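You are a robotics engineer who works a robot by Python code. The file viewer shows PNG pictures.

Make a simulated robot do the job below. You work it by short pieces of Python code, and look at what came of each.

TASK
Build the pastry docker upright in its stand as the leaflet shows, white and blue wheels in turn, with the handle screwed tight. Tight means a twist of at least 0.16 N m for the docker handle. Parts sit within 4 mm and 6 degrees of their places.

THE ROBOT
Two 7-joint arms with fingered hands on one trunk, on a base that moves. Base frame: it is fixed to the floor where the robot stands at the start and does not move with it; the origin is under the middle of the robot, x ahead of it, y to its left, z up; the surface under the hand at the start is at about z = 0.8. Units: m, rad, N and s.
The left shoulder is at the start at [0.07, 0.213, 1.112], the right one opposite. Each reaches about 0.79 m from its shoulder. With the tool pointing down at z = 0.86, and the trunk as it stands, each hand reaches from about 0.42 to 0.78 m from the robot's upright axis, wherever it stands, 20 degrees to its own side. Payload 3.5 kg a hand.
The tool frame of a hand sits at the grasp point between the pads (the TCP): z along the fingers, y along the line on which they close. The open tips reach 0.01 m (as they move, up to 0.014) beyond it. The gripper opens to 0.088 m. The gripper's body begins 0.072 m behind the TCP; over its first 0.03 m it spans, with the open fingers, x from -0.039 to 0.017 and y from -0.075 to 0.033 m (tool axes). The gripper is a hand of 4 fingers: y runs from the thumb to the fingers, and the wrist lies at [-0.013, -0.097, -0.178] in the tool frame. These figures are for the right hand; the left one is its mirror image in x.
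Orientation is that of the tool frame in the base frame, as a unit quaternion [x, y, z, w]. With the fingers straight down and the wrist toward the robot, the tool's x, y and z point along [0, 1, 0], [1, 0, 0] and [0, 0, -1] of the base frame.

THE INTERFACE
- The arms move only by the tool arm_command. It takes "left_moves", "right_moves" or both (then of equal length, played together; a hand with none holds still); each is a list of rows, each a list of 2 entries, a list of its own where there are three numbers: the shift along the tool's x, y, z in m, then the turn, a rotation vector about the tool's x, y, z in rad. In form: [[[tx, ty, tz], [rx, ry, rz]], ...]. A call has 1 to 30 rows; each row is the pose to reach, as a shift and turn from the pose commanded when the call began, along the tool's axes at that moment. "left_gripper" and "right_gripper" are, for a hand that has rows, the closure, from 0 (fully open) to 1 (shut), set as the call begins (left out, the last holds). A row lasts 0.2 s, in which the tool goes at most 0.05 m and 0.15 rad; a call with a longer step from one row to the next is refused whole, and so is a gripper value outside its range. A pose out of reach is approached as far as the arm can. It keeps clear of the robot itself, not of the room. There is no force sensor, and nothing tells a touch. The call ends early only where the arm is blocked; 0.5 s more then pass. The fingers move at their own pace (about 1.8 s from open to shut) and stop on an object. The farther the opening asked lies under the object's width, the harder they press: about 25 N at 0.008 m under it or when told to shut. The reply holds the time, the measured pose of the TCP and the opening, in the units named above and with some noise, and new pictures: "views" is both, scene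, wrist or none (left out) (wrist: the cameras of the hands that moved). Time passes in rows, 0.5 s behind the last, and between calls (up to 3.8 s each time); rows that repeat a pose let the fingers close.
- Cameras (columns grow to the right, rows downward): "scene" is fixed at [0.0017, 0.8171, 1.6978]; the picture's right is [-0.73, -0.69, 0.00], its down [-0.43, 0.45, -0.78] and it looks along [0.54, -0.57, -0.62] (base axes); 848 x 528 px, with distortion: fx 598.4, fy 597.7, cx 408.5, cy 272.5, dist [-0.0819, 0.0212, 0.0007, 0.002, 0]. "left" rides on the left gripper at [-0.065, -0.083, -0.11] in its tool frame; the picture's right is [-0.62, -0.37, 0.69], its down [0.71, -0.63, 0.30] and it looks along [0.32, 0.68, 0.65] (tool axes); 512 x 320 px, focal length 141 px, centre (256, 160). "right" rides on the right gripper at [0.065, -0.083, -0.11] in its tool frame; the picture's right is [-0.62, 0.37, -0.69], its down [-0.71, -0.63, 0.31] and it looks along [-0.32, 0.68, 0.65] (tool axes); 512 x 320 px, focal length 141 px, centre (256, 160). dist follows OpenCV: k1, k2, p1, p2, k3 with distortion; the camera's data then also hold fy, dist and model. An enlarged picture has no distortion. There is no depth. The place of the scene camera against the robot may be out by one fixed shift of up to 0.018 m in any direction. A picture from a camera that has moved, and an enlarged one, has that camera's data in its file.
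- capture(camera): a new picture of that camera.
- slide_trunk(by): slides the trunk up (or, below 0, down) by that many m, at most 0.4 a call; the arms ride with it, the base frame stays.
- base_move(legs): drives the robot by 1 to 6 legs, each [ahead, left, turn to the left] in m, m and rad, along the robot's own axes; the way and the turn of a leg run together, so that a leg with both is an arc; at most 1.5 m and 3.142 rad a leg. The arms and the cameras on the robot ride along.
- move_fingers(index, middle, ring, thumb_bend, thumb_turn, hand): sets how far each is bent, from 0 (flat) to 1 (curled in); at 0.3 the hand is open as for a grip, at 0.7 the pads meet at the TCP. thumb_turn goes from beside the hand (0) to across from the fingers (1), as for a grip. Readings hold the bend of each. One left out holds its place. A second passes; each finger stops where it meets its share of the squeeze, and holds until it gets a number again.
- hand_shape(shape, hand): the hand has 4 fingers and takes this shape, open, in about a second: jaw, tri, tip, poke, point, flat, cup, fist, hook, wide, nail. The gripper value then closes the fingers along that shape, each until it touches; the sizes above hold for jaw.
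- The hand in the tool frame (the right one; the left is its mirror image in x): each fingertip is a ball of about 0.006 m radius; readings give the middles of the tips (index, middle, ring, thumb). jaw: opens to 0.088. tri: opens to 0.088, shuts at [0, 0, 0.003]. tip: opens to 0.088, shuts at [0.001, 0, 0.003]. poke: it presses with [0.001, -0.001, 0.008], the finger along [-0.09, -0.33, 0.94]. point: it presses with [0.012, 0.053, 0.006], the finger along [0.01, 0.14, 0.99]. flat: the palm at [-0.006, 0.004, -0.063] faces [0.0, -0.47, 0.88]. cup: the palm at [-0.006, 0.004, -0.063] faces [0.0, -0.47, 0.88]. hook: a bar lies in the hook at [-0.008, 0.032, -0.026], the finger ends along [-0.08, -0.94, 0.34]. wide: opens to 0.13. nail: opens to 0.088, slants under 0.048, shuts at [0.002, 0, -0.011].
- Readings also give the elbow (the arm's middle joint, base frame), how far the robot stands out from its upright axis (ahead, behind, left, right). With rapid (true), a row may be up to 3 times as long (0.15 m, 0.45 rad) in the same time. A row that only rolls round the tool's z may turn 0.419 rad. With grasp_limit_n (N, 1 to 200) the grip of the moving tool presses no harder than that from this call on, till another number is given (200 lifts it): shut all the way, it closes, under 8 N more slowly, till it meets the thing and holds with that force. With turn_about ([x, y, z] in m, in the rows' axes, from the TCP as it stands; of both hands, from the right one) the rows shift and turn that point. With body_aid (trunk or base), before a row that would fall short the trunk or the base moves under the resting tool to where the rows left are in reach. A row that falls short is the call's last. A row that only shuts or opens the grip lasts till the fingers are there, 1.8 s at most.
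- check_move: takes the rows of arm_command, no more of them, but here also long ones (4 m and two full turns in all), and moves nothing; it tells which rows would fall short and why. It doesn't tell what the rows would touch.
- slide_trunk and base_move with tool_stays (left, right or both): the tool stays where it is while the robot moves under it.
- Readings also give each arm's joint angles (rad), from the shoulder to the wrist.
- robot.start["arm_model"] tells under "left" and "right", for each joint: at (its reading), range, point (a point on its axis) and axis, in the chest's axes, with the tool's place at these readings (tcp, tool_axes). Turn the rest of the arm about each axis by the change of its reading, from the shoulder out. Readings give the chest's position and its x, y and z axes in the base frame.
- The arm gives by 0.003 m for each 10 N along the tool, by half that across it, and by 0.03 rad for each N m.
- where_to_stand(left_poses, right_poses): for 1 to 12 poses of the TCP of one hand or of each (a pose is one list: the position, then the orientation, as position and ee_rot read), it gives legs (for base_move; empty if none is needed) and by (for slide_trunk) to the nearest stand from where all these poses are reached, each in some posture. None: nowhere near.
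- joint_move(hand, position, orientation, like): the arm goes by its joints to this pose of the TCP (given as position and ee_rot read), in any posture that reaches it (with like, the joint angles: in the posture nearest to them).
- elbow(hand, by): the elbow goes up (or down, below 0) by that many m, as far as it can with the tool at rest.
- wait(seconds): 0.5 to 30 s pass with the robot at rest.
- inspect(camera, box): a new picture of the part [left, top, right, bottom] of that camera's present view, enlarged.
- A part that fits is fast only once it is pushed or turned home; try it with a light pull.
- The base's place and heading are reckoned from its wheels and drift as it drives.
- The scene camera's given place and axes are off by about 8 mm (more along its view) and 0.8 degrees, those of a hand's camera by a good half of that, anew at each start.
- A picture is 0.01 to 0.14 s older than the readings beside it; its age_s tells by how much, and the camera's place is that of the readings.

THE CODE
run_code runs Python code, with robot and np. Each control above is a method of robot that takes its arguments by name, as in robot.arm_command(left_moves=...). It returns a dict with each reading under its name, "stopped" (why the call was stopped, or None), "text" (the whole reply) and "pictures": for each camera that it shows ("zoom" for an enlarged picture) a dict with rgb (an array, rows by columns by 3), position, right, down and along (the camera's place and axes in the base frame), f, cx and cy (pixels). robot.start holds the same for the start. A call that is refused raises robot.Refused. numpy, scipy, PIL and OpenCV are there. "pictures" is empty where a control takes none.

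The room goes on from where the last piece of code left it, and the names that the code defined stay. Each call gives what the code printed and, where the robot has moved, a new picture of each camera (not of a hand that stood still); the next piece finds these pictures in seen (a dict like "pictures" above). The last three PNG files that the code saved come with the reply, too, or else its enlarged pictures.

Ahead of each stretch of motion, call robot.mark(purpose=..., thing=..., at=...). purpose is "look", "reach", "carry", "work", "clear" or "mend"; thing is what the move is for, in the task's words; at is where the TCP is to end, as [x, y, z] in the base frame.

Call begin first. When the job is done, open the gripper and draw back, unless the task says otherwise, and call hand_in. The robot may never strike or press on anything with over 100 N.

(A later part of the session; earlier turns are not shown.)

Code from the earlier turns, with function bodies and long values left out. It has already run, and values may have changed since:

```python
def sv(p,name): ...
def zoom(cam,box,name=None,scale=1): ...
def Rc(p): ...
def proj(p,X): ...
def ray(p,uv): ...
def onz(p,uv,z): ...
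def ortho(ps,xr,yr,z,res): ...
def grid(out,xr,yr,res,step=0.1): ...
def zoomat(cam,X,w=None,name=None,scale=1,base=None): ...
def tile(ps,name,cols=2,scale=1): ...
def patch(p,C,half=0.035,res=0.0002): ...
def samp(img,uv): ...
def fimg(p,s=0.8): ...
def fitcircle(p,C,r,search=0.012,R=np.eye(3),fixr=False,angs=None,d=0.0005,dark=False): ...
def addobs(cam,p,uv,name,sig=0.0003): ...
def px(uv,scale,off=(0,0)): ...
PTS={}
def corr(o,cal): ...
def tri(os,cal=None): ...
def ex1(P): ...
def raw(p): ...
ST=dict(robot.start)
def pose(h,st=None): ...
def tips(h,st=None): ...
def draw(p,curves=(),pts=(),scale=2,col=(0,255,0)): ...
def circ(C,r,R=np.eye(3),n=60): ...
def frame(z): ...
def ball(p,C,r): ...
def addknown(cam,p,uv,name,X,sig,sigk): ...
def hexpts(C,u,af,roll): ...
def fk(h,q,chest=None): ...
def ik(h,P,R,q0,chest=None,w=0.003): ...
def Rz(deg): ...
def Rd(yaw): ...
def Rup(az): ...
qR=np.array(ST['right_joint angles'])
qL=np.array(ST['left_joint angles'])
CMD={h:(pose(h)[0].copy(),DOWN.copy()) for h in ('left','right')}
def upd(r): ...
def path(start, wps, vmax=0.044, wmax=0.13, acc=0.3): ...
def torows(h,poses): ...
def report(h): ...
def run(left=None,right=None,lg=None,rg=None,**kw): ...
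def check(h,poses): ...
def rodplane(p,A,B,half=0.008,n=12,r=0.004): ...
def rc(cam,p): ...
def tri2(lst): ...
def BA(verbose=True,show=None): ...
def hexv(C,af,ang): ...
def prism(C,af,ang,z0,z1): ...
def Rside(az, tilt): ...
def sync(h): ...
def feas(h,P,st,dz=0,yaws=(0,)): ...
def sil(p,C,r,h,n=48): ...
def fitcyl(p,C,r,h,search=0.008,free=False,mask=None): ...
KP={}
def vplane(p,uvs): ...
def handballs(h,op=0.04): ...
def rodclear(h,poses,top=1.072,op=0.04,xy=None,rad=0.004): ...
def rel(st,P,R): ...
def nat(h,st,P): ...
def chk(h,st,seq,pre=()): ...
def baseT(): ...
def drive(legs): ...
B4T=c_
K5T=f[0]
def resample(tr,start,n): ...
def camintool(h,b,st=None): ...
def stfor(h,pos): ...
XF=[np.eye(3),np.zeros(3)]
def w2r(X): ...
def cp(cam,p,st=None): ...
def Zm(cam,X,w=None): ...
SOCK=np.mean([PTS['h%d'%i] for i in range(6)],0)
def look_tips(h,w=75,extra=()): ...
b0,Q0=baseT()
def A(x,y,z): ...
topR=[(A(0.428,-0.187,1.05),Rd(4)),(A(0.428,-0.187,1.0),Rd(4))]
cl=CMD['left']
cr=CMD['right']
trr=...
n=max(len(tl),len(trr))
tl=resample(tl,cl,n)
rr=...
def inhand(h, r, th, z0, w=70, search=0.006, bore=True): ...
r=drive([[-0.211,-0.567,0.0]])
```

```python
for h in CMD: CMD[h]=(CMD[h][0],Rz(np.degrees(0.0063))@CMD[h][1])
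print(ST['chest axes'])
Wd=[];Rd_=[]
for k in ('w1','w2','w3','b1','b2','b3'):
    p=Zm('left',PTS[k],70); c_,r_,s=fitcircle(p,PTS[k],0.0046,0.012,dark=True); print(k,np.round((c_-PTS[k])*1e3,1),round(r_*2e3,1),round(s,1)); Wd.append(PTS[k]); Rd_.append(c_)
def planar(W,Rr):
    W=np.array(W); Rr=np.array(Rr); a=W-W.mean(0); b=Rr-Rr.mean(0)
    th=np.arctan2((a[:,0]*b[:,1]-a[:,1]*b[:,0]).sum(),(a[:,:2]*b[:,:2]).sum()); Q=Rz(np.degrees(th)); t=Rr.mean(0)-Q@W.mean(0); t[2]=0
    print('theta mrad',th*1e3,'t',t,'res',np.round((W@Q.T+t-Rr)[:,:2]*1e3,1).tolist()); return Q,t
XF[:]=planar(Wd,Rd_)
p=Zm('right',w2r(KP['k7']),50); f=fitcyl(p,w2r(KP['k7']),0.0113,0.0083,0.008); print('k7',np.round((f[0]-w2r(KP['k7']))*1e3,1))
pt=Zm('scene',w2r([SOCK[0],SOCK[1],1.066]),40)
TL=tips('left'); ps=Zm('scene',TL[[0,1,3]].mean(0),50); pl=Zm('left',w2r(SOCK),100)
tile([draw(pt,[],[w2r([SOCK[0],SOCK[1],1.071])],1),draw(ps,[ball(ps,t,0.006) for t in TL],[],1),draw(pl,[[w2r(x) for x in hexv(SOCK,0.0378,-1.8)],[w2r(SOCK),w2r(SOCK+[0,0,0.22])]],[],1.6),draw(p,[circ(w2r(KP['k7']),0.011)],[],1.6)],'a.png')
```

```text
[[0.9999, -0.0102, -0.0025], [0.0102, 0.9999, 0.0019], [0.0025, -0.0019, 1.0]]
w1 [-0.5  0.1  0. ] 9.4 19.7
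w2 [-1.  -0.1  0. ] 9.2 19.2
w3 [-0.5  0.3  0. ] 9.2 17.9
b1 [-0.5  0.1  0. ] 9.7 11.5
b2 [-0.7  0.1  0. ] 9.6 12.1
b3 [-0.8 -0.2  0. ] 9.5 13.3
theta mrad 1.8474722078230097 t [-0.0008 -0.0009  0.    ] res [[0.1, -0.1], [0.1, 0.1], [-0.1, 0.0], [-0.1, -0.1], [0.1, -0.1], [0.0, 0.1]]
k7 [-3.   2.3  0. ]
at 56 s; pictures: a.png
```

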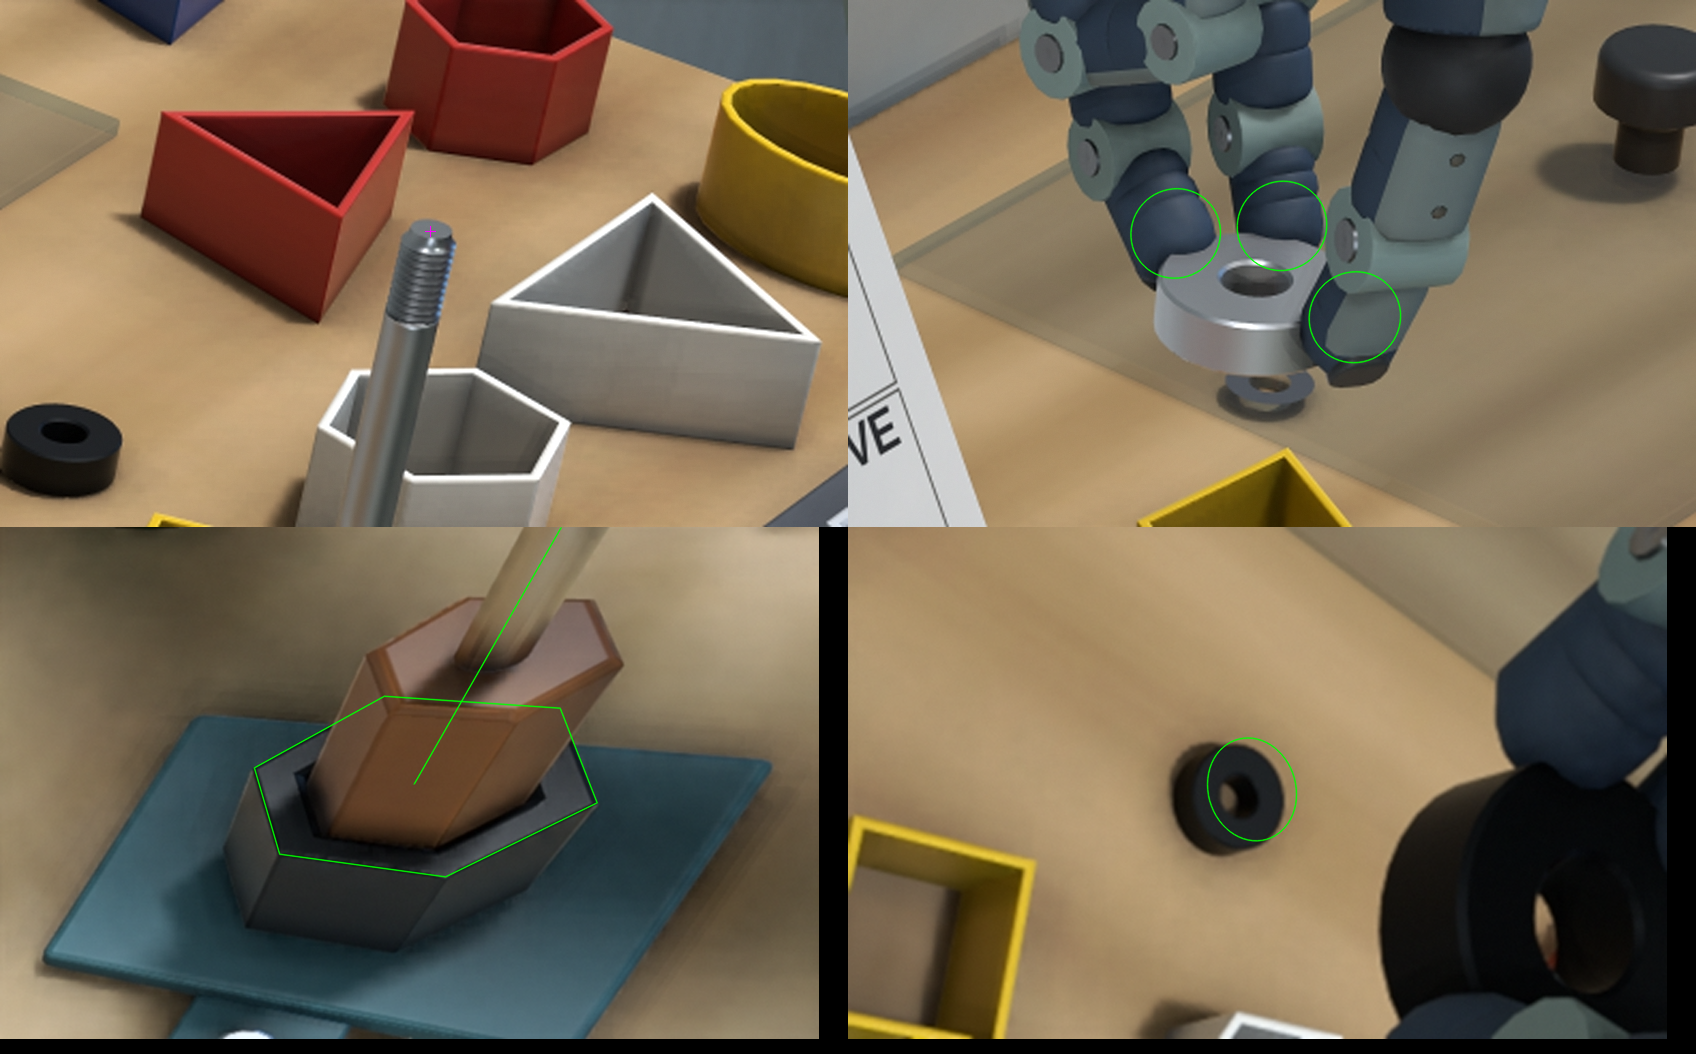

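```python
TIPW=np.array([SOCK[0],SOCK[1],1.0709]); TIP=w2r(TIPW); print(TIP)
P,R=pose('left'); Rf=R@np.diag([1,-1,-1.])
a=Zm('left',P+R@[0,-0.002,0.002],50); ps=Zm('scene',P+R@[0,-0.002,0.004],35)
c1,r1,s=fitcircle(a,P+R@[0.002,-0.002,0.0025],0.0049,0.003,R=Rf,d=0.0003); print(R.T@(c1-P),r1,s)
c2,r2,s=fitcircle(ps,P+R@[0.002,-0.002,0.0025],0.0046,0.003,R=Rf,d=0.0003); print(R.T@(c2-P),r2,s)
X,res=tri2([(a,proj(a,c1)),(ps,proj(ps,c2))]); print(R.T@(X-P),res)
def ringcurves(X,r,th,Rf): return [circ(X,0.0045,Rf),circ(X,r,Rf),circ(X-Rf[:,2]*th,r,Rf)]
tile([draw(a,ringcurves(X,0.013,0.008,Rf),[],1.6),draw(ps,ringcurves(X,0.013,0.008,Rf),[],1)],'a.png')
```

```text
[ 0.4774 -0.3073  1.0709]
[ 0.0045 -0.0018  0.0025] 0.005036905080653426 8.23723920416679
[ 0.0053 -0.0022  0.0025] 0.005037979400035727 8.803814613308528
[ 0.0047 -0.0015  0.003 ] [0.01, 0.01]
at 56 s; pictures: a.png
```

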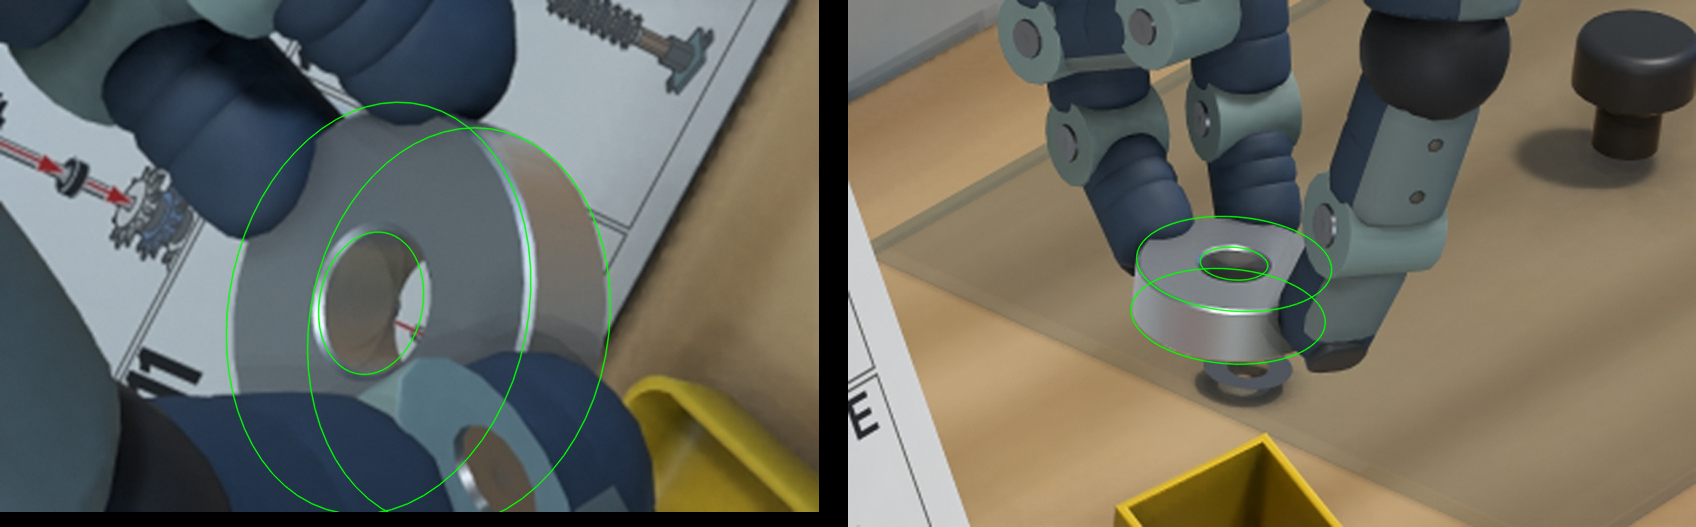

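```python
HELD={'left':dict(top=R.T@(X-P),th=0.008,r=0.013)}
YAW={'left':-45,'right':0}
def overtip(h,gap,R=None,tip=None):
    R=Rd(YAW[h]) if R is None else R; H=HELD[h]; tip=TIP if tip is None else tip
    return tip+[0,0,gap]-R@(H['top']+[0,0,H['th']])
sync('left'); c=CMD['left']; Ht=overtip('left',0.018)
tr=path(c,[dict(p=Ht+[0.012,0.03,0.012],R=Rd(-45),r=0.02),dict(p=Ht,v=0.02)])
rr=robot.check_move(left_moves=torows('left',tr+[(Ht-[0,0,0.05],Rd(-45))])); print(len(tr),rr['text'])
def fittip(a,guess,search=0.003):
    c,r_,s=fitcircle(a,guess,0.003,search,fixr=True,d=0.0003); return c,s
def hoverview(h,name='a.png',other=True):
    P,R=pose(h); H=HELD[h]; X=P+R@H['top']; Rf=R@np.diag([1,-1,-1.])
    a=Zm(h,(X+TIP)/2,70); s=Zm('scene',(X+TIP)/2,45)
    cur=ringcurves(X,H['r'],H['th'],Rf)+[circ(TIP,0.003),[TIP,TIP-[0,0,0.05]]]
    tile([draw(a,cur,[],1.6),draw(s,cur,[],1),draw(a,[],[],1.6),s],name)
    B=P+R@(H['top']+[0,0,H['th']]); print('bore bottom - tip mm',np.round((B-TIP)*1e3,1))
    return a,s
if 'short' not in rr['text']:
    robot.mark(purpose='carry',thing='first steel washer',at=overtip('left',-0.03).tolist())
    r=run(left=tr); a,s=hoverview('left')
```

```text
10 every row is in reach
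left fingertips at the last pose, as now bent (base frame): [[0.477, -0.32, 1.046], [0.49, -0.313, 1.046], [0.488, -0.291, 1.104], [0.462, -0.296, 1.047]]
left t 59.3 pos [ 0.4748 -0.3101  1.0983] err mm [-0.3  1.6 -1.6] rot mrad [3.7 1.5 0.5] w 0.0155 chest z 1.1623
  q [2.634, -0.236, 0.97, 1.613, 0.367, -0.349, -0.164] tips [[-0.0067, 0.0092, 0.0041], [0.0073, 0.0141, 0.0032], [0.021, -0.0031, -0.0552], [-0.0013, -0.0167, 0.0018]]
bore bottom - tip mm [-0.3  1.7 16.4]
at 59 s; pictures: scene, left, a.png
```

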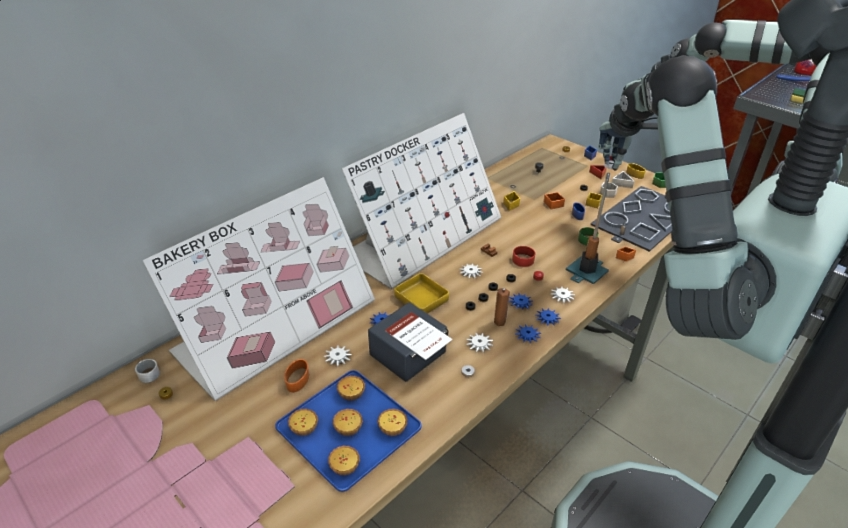

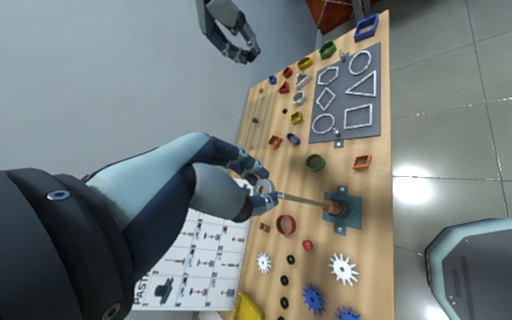

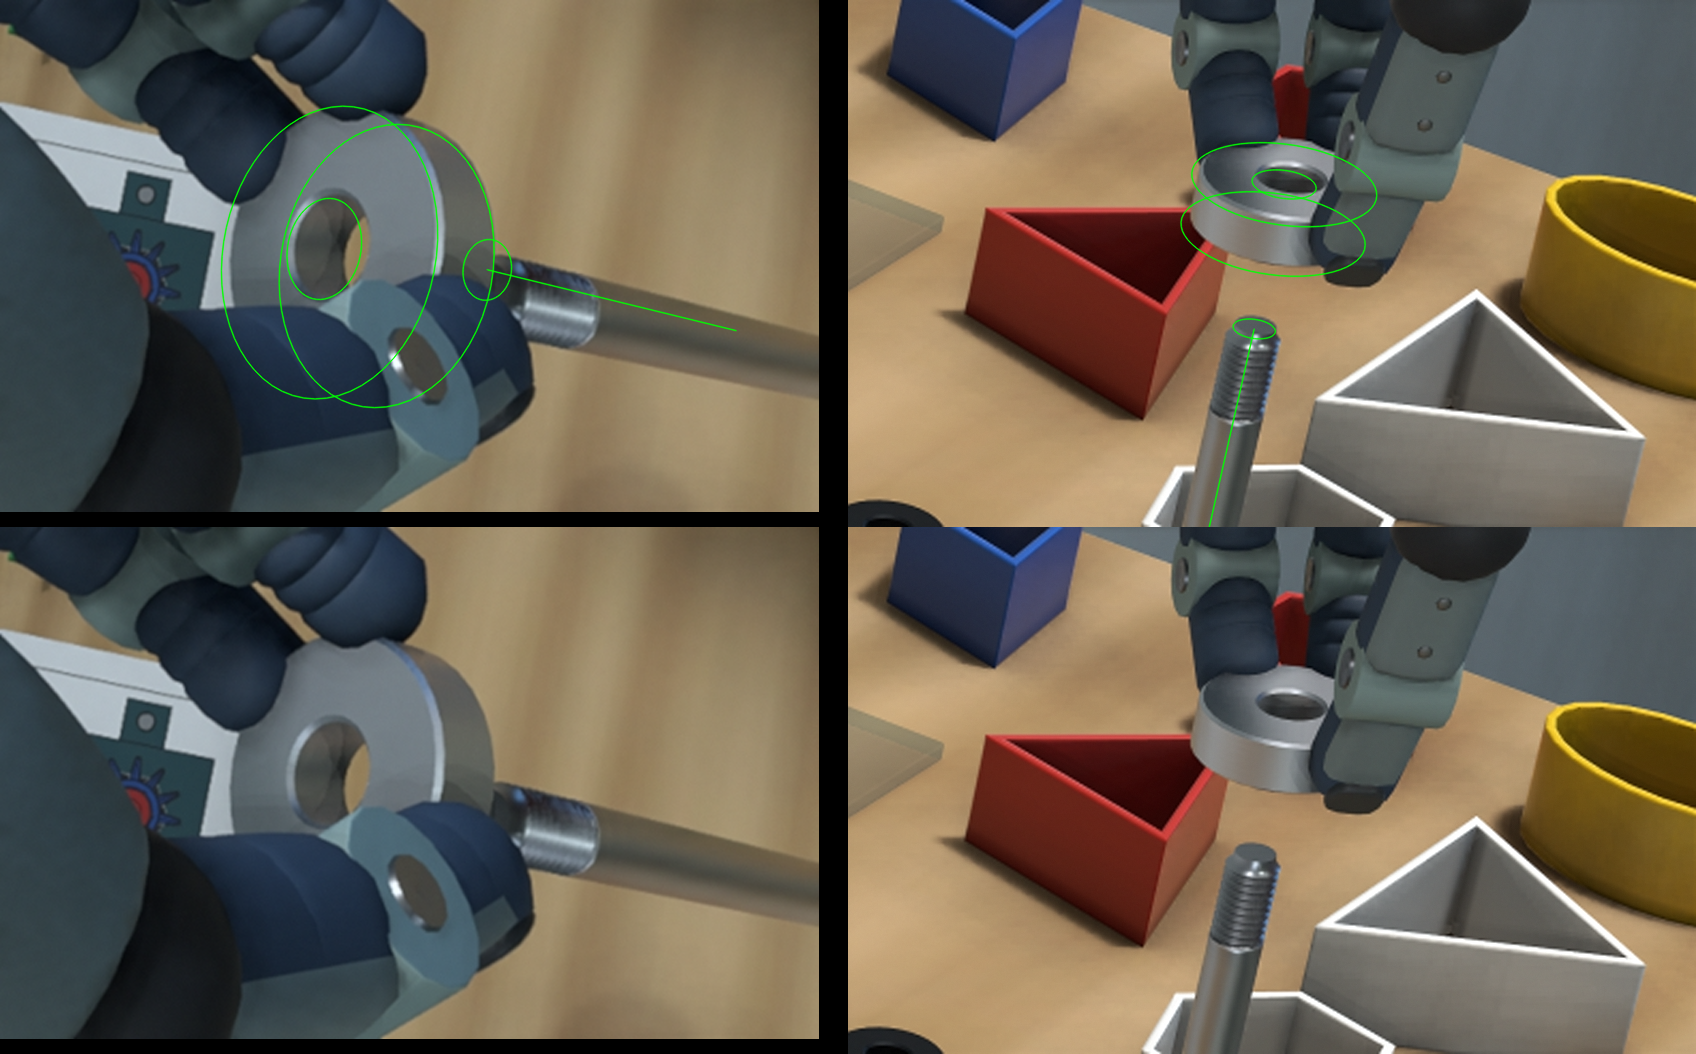

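```python
def rodfit(p,top,z0=0.016,z1=0.05,search=0.005):
    # sideways place of the shaft as this camera sees it: a point on its centre line and the sideways unit vector
    img=fimg(p,0.7); v=(top-p['position'])*[1,1,0]; v/=np.linalg.norm(v); w=np.array([-v[1],v[0],0])
    zs=np.linspace(z0,z1,40); s=np.arange(-search-0.005,search+0.005,0.00005)
    G=top[None,None]-zs[:,None,None]*np.array([0,0,1])+s[None,:,None]*w
    uv=proj(p,G); H,W=img.shape[:2]; ok=((uv[...,0]>1)&(uv[...,0]<W-2)&(uv[...,1]>1)&(uv[...,1]<H-2)).all(1)
    pr=samp(img,uv[ok]); g=np.sqrt(np.linalg.norm(pr[:,8:]-pr[:,:-8],axis=-1)).mean(0); sc=s[4:-4]
    best=max((min(g[i],g[i+k])+0.5*(g[i]+g[i+k]),(sc[i]+sc[i+k])/2,k*0.00005) for k in range(152,170,2) for i in range(len(g)-k))
    return top+w*best[1],w,best[1],best[2],int(ok.sum())
def solve_off(views):
    # views: (picture, point on the ray to the bore, point on the shaft as seen)
    A_=[];b=[]
    for p,Xb,Xr in views:
        o=p['position']; vb=(Xb-o)[:2]; vr=(Xr-o)[:2]; D=np.linalg.norm(vr); u=vr/D; w=np.array([-u[1],u[0]])
        A_.append(w); b.append(D*(vb@w)/(vb@u))
    print('sideways mm',np.round(np.array(b)*1e3,2),'dirs',np.round(A_,2).tolist())
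    return np.linalg.solve(np.array(A_),np.array(b))
P,R=pose('left'); Rf=R@np.diag([1,-1,-1.]); X=P+R@HELD['left']['top']
a=Zm('left',TIP-[0,0,0.0],110)
c1,r1,_=fitcircle(a,X,0.005,0.003,R=Rf,d=0.0003,fixr=True); c2,r2,_=fitcircle(s,X,0.005,0.003,R=Rf,d=0.0003,fixr=True)
f1=rodfit(a,TIP); f2=rodfit(s,TIP,0.016,0.028); print(f1,f2); print(R.T@(c1-P),R.T@(c2-P))
e=solve_off([(a,c1,f1[0]),(s,c2,f2[0])]); print('bore - shaft mm',e*1e3)
tile([draw(a,[circ(c1,0.005,Rf),[f1[0],f1[0]-[0,0,0.06]],circ(f1[0]-[0,0,0.014],0.004)],[],1.6),draw(s,[circ(c2,0.005,Rf),[f2[0],f2[0]-[0,0,0.06]],circ(f2[0]-[0,0,0.014],0.004)],[],1)],'a.png')
```

```text
(array([ 0.4775, -0.3052,  1.0709]), array([0.0793, 0.9968, 0.    ]), np.float64(0.0020999999999999274), 0.0079, 40) (array([ 0.4773, -0.3074,  1.0709]), array([0.9206, 0.3906, 0.    ]), np.float64(-0.00010000000000006011), 0.0079, 40)
[ 0.0044 -0.0012  0.003 ] [0.0029 0.0006 0.003 ]
sideways mm [-0.94 -0.42] dirs [[0.06, 1.0], [0.92, 0.39]]
bore - shaft mm [-0.0586 -0.9336]
at 59 s; pictures: a.png
```

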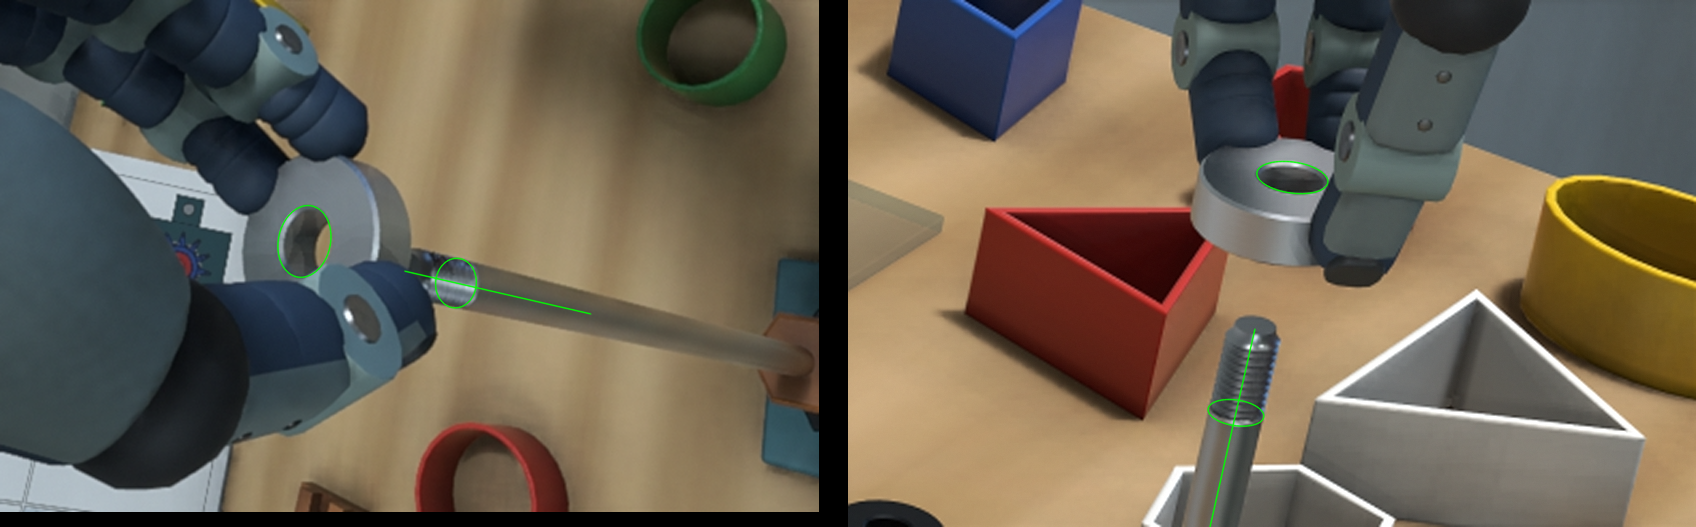

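```python
c=CMD['left']; p1=c[0]+[0.0001,0.0009,-0.012]
tr=path(c,[dict(p=p1,v=0.008,r=0.001),dict(p=p1+[0,0,-0.0085],v=0.003)])
r=run(left=tr)
P,R=pose('left'); Rf=R@np.diag([1,-1,-1.]); X=P+R@HELD['left']['top']
a=Zm('left',TIP-[0,0,0.01],110); s=Zm('scene',TIP,45)
c1,r1,_=fitcircle(a,X,0.005,0.003,R=Rf,d=0.0003,fixr=True); c2,r2,_=fitcircle(s,X,0.005,0.003,R=Rf,d=0.0003,fixr=True)
f1=rodfit(a,TIP,0.03,0.06); f2=rodfit(s,TIP,0.016,0.028); print(R.T@(c1-P),R.T@(c2-P),f1[2:],f2[2:])
e=solve_off([(a,c1,f1[0]),(s,c2,f2[0])]); print('bore - shaft mm',e*1e3)
tile([draw(a,[circ(c1,0.005,Rf),[f1[0],f1[0]-[0,0,0.06]]],[],1.6),draw(s,[circ(c2,0.005,Rf),[f2[0],f2[0]-[0,0,0.06]]],[],1)],'a.png')
```

```text
left t 60.8 pos [ 0.4753 -0.3082  1.0775] err mm [ 0.1  2.6 -1.9] rot mrad [5.5 2.3 0.5] w 0.0158 chest z 1.1622
  q [2.606, -0.243, 0.956, 1.648, 0.358, -0.29, -0.161] tips [[-0.0068, 0.0094, 0.0026], [0.0084, 0.0131, 0.0024], [0.021, -0.0031, -0.0552], [0.0, -0.0153, 0.0014]]
[ 0.006  -0.0014  0.003 ] [0.0039 0.0005 0.003 ] (np.float64(0.0025999999999999227), 0.0079, 40) (np.float64(0.000699999999999935), 0.0079, 40)
sideways mm [1.82 0.91] dirs [[0.07, 1.0], [0.92, 0.39]]
bore - shaft mm [0.2189 1.8106]
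at 61 s; pictures: scene, left, a.png
```

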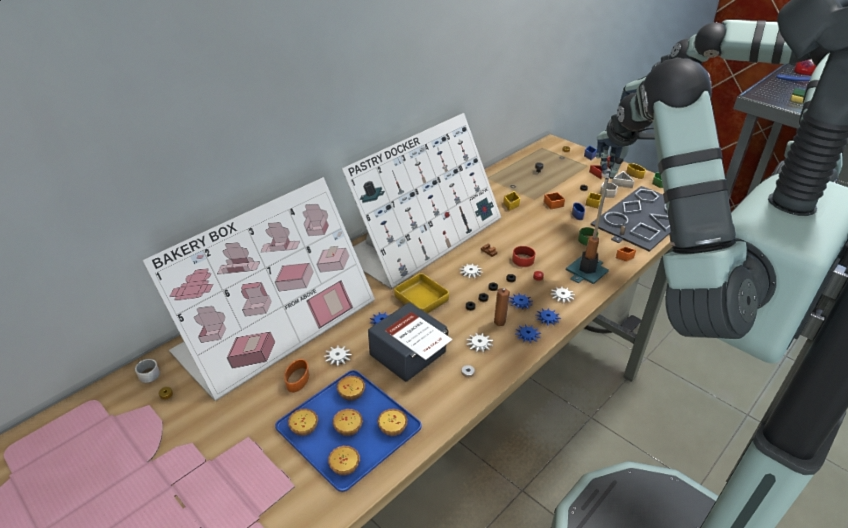

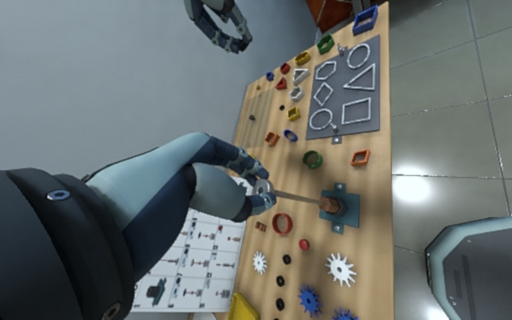

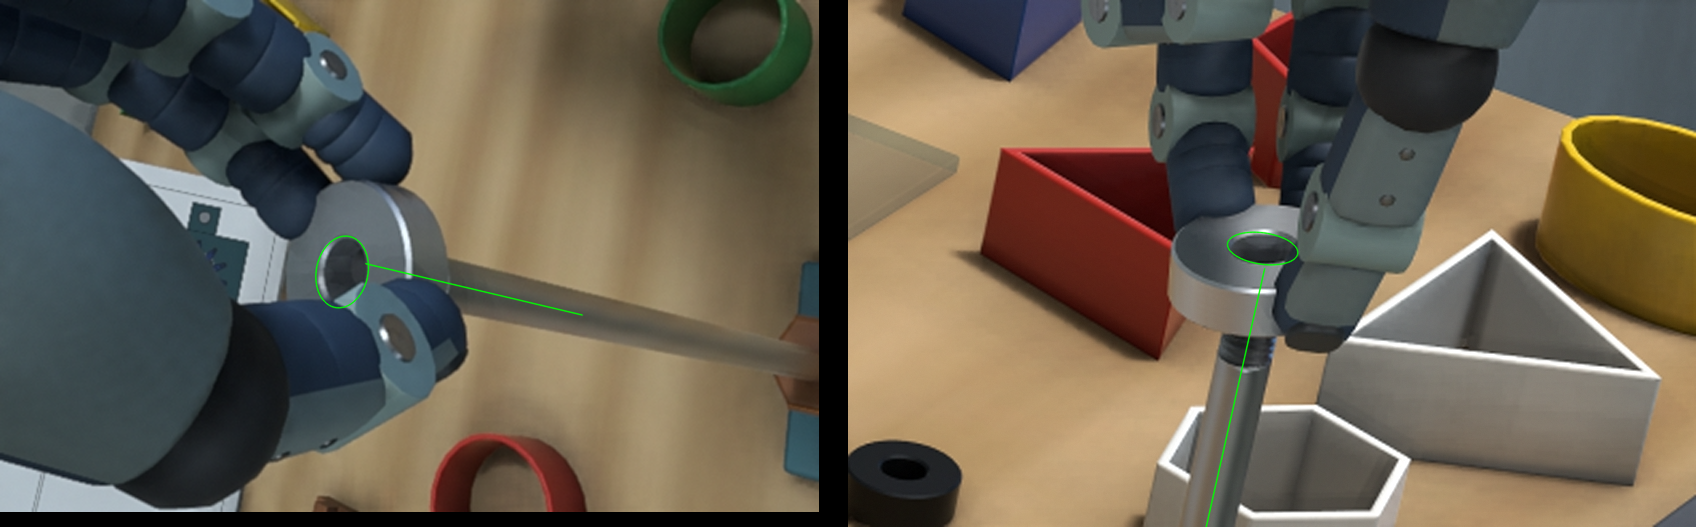

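```python
a=Zm('left',c1,50); s=Zm('scene',TIP,24)
X,res=tri2([(a,proj(a,c1)),(s,proj(s,c2))]); print(R.T@(X-P),res,X-TIP)
tile([draw(a,ringcurves(c1,0.013,0.008,Rf),[],1.6),draw(s,ringcurves(c2,0.013,0.008,Rf)+[circ(f2[0],0.003)],[],1),draw(a,[],[],1.6),s],'a.png')
```

```text
[ 0.0051 -0.0024  0.0014] [0.07, 0.07] [-0.0002  0.0044  0.0052]
at 61 s; pictures: a.png
```

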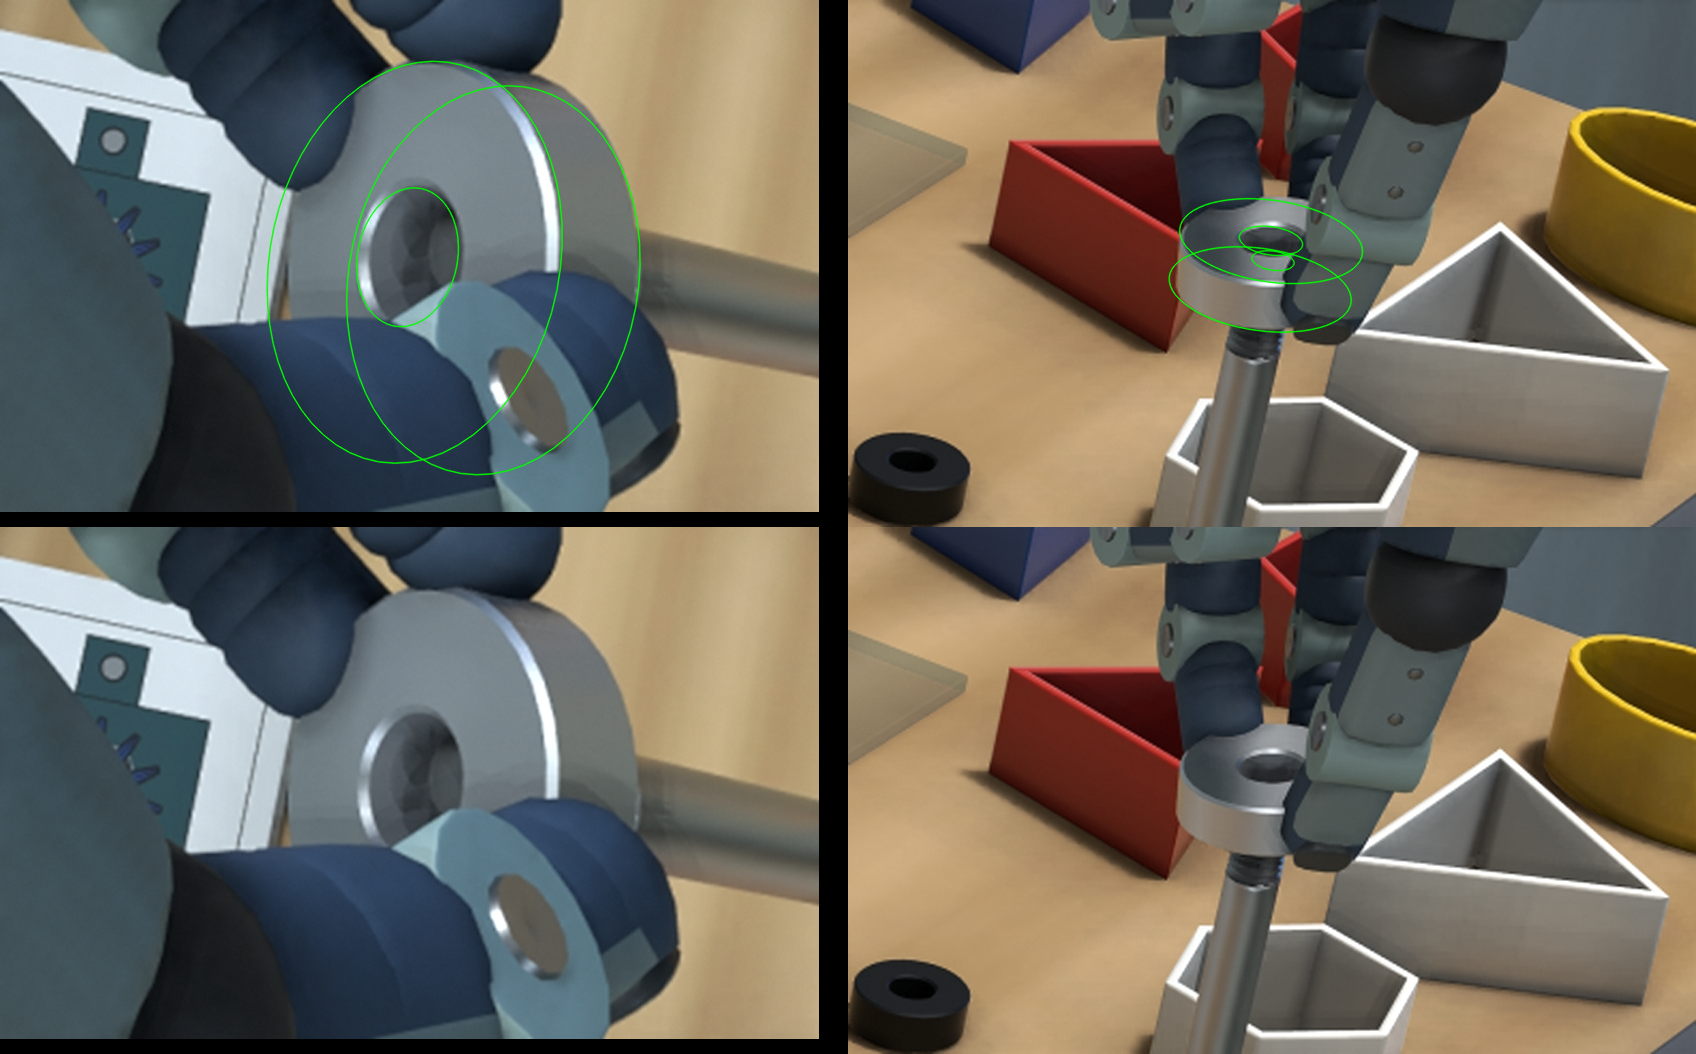

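```python
c=CMD['left']; p1=c[0]+[-0.0005,-0.0014,-0.001]
tr=[(c[0]+(p1-c[0])*0.5,c[1]),(p1,c[1])]+path((p1,c[1]),[dict(p=p1+[0,0,-0.01],v=0.003)])
r=run(left=tr)
P,R=pose('left'); Rf=R@np.diag([1,-1,-1.]); X=P+R@HELD['left']['top']
a=Zm('left',X,70); s=Zm('scene',X,30)
tile([draw(a,ringcurves(X,0.013,0.008,Rf),[],1.6),draw(s,[[TIP,TIP-[0,0,0.05]]],[],1)],'a.png')
```

```text
left t 62.3 pos [ 0.4744 -0.3078  1.0672] err mm [-0.3  4.4 -1.2] rot mrad [3.7 1.5 0.5] w 0.0149 chest z 1.1623
  q [2.588, -0.255, 0.949, 1.656, 0.354, -0.26, -0.155] tips [[-0.007, 0.0082, 0.0028], [0.0085, 0.0123, 0.0027], [0.021, -0.0031, -0.0552], [0.0, -0.0153, 0.0014]]
at 62 s; pictures: scene, left, a.png
```

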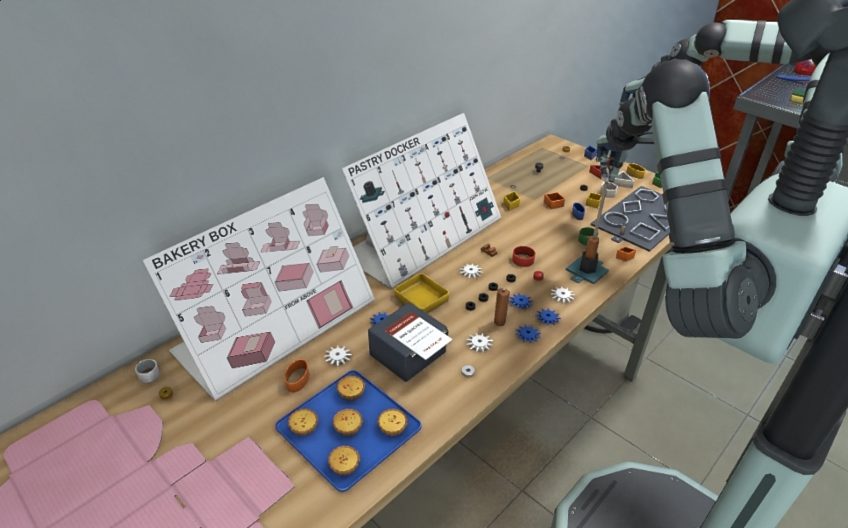

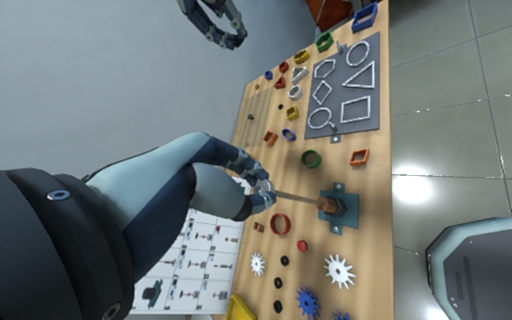

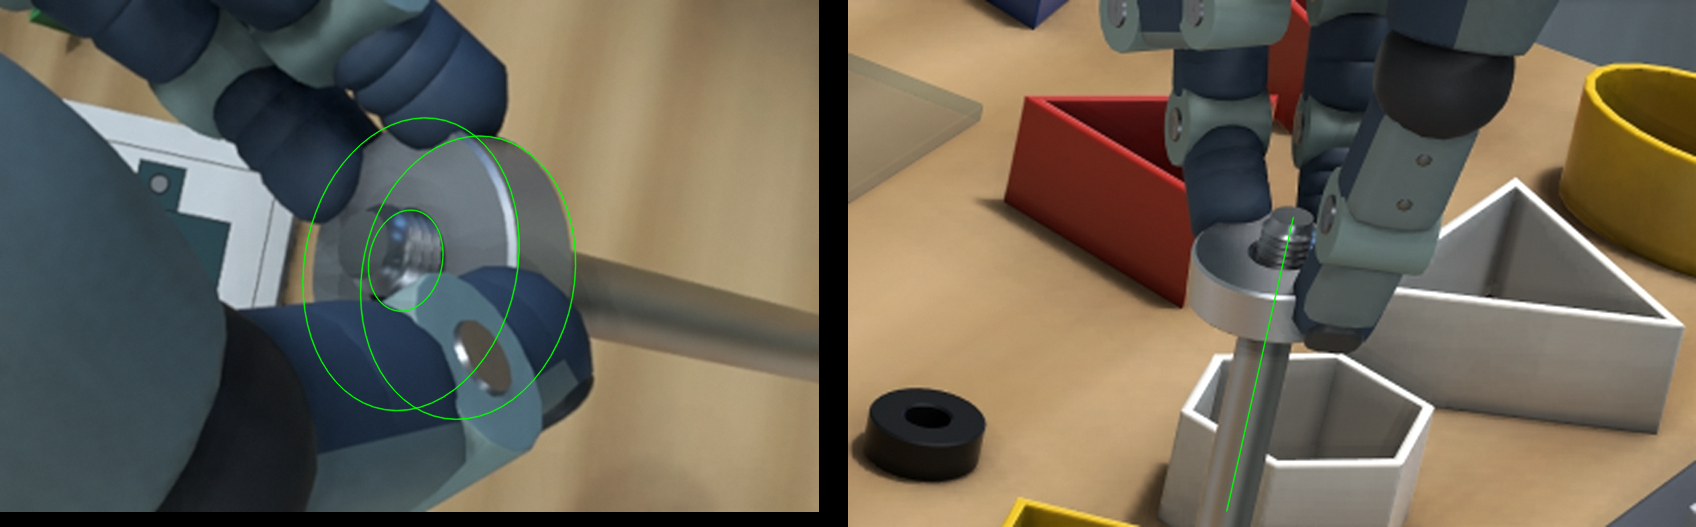

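```python
PART={k:w2r(PTS[k]) for k in ('w1','w2','w3','w4','b1','b2','b3','s1')}
PART.update({k:w2r(KP[k]) for k in ('k1','k2','k3','k4','k7')})
PART['b4']=w2r(B4T+[0.001,-0.0045,0]); PART['k5']=w2r(K5T+[0.001,-0.0045,0]); PART['cap']=w2r([0.547,-0.2045,0.815]); PART['handle']=w2r(PTS['pin'])
RAD={'w':0.028,'b':0.028,'s':0.013,'k':0.011,'c':0.0115,'h':0.0139}
CYL={'red':(0.615,-0.237,0.030,0.827),'green':(0.545,-0.428,0.026,0.827),'rest':(0.70,-0.207,0.028,0.817),'oval':(0.712,0.40,0.036,0.827),'ysq':(0.622,-0.605,0.027,0.827),'osq':(0.70,-0.52,0.034,0.827),'whex':(0.622,-0.705,0.031,0.827),'rtri':(0.70,-0.765,0.035,0.827),'bov':(0.615,-0.52,0.026,0.827),'sock':(SOCK[0],SOCK[1],0.022,0.849),'h1':(SOCK[0],SOCK[1],0.014,0.899),'rod':(SOCK[0],SOCK[1],0.004,1.071),'knob':(0.85,-0.645,0.012,0.83),'pin':(0.48,-0.51,0.007,0.855)}
BOX={'disp':(0.546,0.658,0.133,0.248,0.8,0.872),'label':(0.513,0.55,0.148,0.228,0.868,0.874),'tray':(0.65,0.768,-0.008,0.092,0.8,0.826),'tarts':(0.455,0.66,0.30,0.505,0.8,0.828)}
STACK=[0.899]
def clear(h,P,R,op,skip=(),detail=False,held=None):
    B=handballs(h,op)
    if held: B=np.vstack([B]+[[0.8*held*np.cos(a),0.8*held*np.sin(a),0.006,max(0.006,0.2*held)] for a in np.linspace(0,6.28,12,endpoint=False)])
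    X=P+B[:,:3]@R.T; r=B[:,3]; d={}
    cy=dict(CYL); cy['stack']=(SOCK[0],SOCK[1],0.028,STACK[0])
    for k,c in PART.items(): cy[k]=(c[0],c[1],RAD[k[0]],c[2])
    for k,(x,y,rr_,zt) in cy.items():
        if k in skip: continue
        dr=np.hypot(X[:,0]-x,X[:,1]-y)-rr_; dz=X[:,2]-zt
        d[k]=(np.where((dr>0)|(dz>0),np.hypot(np.clip(dr,0,None),np.clip(dz,0,None)),np.maximum(dr,dz))-r).min()
    for k,b in BOX.items():
        q=np.maximum(np.array(b[0::2])-X,X-np.array(b[1::2])); d[k]=(np.linalg.norm(np.clip(q,0,None),axis=1)+np.minimum(q.max(1),0)-r).min()
    m=(X[:,1]>-0.40)&(X[:,1]<0.57)&(X[:,2]<1.09)
    if m.any(): d['leaflet']=(((0.780+0.0258*X[m,1]+0.52*(X[m,2]-0.8))-X[m,0])*0.887-r[m]).min()
    k=min(d,key=d.get); return (round(d[k]*1e3,1),k)
def pathclear(h,tr,op,skip=(),held=None): 
    c=[clear(h,p,R,op,skip,held=held) for p,R in tr]; i=int(np.argmin([x[0] for x in c])); return c[i],i
def ikok(h,P,R):
    b0,Q0=baseT(); q,e1,e2=ik(h,Q0.T@(P-b0),Q0.T@R,qL if h=='left' else qR,[0.003,0,ST['chest position'][2]-0.02]); return round((e1+0.2*e2)*1e3,1)
def spikephase(p,C):
    img=fimg(p); a=np.radians(np.arange(0,360,1.0)); tot=0
    for r_ in (0.022,0.024,0.026):
        X=np.array([C[0],C[1],C[2]-0.0045])+r_*np.stack([np.cos(a),np.sin(a),0*a],-1); v=samp(img,proj(p,X))
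        f=(v[:,2]-v[:,0])/(v.sum(1)+30); tot+=(f*np.exp(12j*a)).mean()
    return (np.degrees(np.angle(tot))/12)%30,abs(tot)
def wheelgrasps(h,C,ph,lo=-80,hi=80):
    out=[]
    for n in range(-6,6):
        gap=ph+15+30*n
        for sg in (1,-1):   # the gap lies 7.4 deg toward tool +x (sg=1) or -x
            yaw=gap-sg*7.4
            if lo<=yaw<=hi: out.append((yaw,np.array([C[0],C[1],0])-Rd(yaw)@[sg*0.0035,0,0]))
    return sorted(out,key=lambda x:x[0])
def survey(h,k,ph=None,lo=-70,hi=70):
    C=PART[k]; op={'w':0.064,'b':0.064,'k':0.035,'s':0.039,'c':0.036}[k[0]]
    cands=wheelgrasps(h,C,ph,lo,hi) if k[0] in 'wb' else [(y,np.array([C[0],C[1],0])) for y in range(lo,hi+1,10)]
    for yaw,G_ in cands:
        cl_=min(clear(h,G_+[0,0,0.8105+dz],Rd(yaw),op,(k,)) for dz in (0,0.015,0.03,0.06))
        print('  yaw %.0f'%yaw,cl_,'ik',ikok(h,G_+[0,0,0.8105],Rd(yaw)))
PH={}
for k in ('w1','w2','w3','w4','b1','b2','b3'):
    p=Zm('scene',PART[k],60); c_,r_,s=fitcircle(p,PART[k],0.0046,0.003,dark=True); PH[k]=spikephase(p,c_)[0]; print(k,np.round((c_-PART[k])*1e3,1),round(s,1),np.round(spikephase(p,c_),3))
survey('left','w2',PH['w2'])
```

```text
w1 [-0.1  0.3  0. ] 19.1 [7.751 0.115]
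w2 [-0.1 -0.1  0. ] 17.9 [24.716  0.12 ]
w3 [-0.2 -0.1  0. ] 18.0 [0.627 0.112]
w4 [-0.1 -0.   0. ] 17.4 [18.146  0.128]
b1 [-0.1  0.1  0. ] 13.2 [13.303  0.348]
b2 [-0.1  0.2  0. ] 12.4 [1.497 0.343]
b3 [-0.1  0.1  0. ] 11.2 [15.494  0.366]
  yaw -58 (np.float64(18.1), 'handle') ik 0.2
  yaw -43 (np.float64(27.5), 'label') ik 0.2
  yaw -28 (np.float64(34.6), 'handle') ik 0.2
  yaw -13 (np.float64(25.6), 'k5') ik 0.2
  yaw 2 (np.float64(23.7), 'k5') ik 0.2
  yaw 17 (np.float64(21.3), 'disp') ik 0.2
  yaw 32 (np.float64(20.1), 'k5') ik 0.2
  yaw 47 (np.float64(17.5), 'disp') ik 0.2
  yaw 62 (np.float64(11.5), 'handle') ik 0.2
at 62 s; pictures: 539_zoom.png, 540_zoom.png, 541_zoom.png
```

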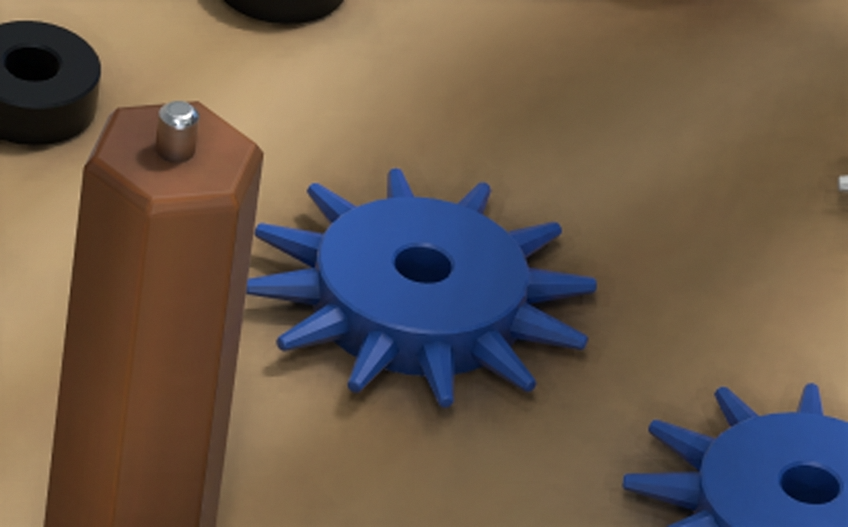

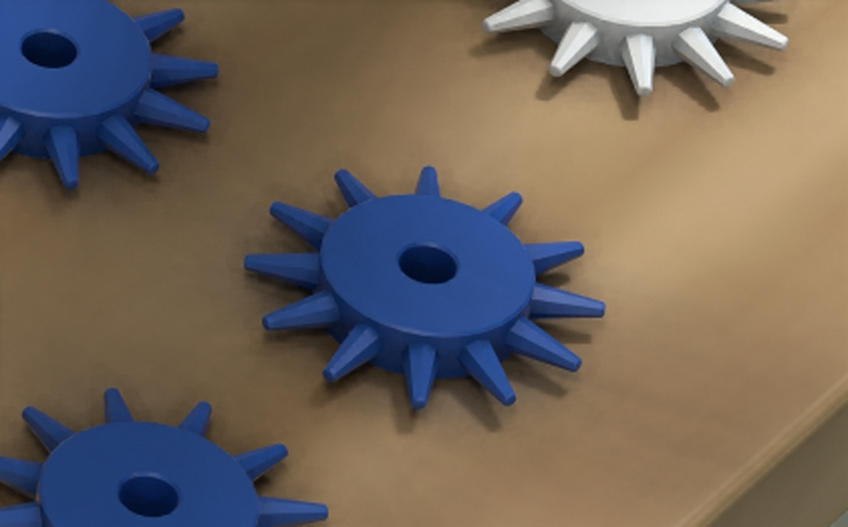

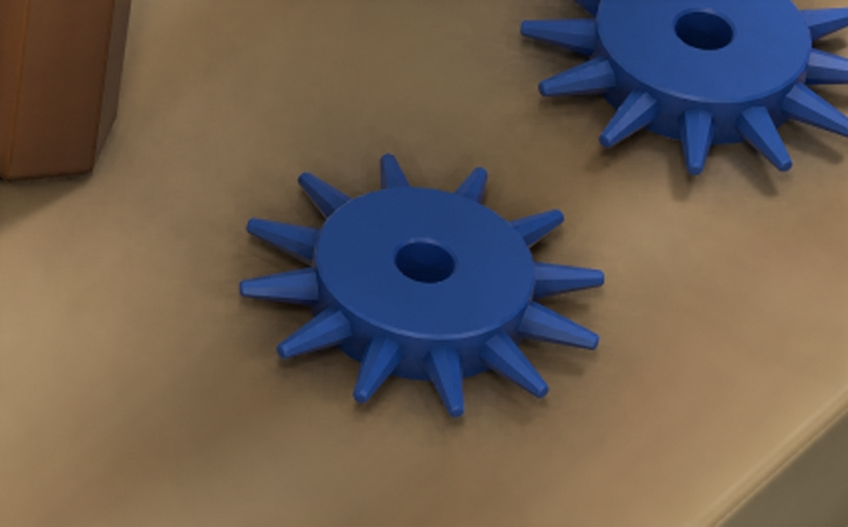

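```python
c=CMD['left']
r=run(left=path(c,[dict(p=c[0]+[0,-0.002,-0.022],v=0.008)]))
def leave(h,dirn,wps,nwait=3):
    # open in place, rise a little and slip off sideways, then on through wps
    c=CMD[h]; d=c[1][:,0]*dirn
    return [c]*nwait+path(c,[dict(p=c[0]+[0,0,0.03]+0.004*d,v=0.02,r=0.015),dict(p=c[0]+[0,0,0.045]+0.05*d,r=0.03)]+wps)
yaw,Gw=[g for g in wheelgrasps('left',PART['w2'],PH['w2']) if abs(g[0]+28)<5][0]
GRASP=dict(h='left',k='w2',R=Rd(yaw),G=Gw)
sync('left')
tr=leave('left',1,[dict(p=Gw+[0,-0.02,0.98],R=Rd(yaw),r=0.08),dict(p=Gw+[0,0,0.84],v=0.035)])
print(len(tr),pathclear('left',tr,0.064,('w2',)))
rr=robot.check_move(left_moves=torows('left',tr)); print(rr['text'].split('\n')[0])
X=pose('left')[0]; tile([draw(Zm('left',X,90),scale=1.6),Zm('scene',X,45)],'a.png')
```

```text
left t 63.5 pos [ 0.4757 -0.3104  1.0454] err mm [ 1.   3.8 -1. ] rot mrad [5.5 2.3 0.5] w 0.0151 chest z 1.1616
  q [2.513, -0.257, 0.979, 1.665, 0.415, -0.192, -0.188] tips [[-0.007, 0.0082, 0.0028], [0.0078, 0.013, 0.0023], [0.021, -0.0031, -0.0552], [0.0, -0.0153, 0.0014]]
19 ((np.float64(12.0), 'rod'), 0)
every row is in reach
at 63 s; pictures: scene, left, a.png
```

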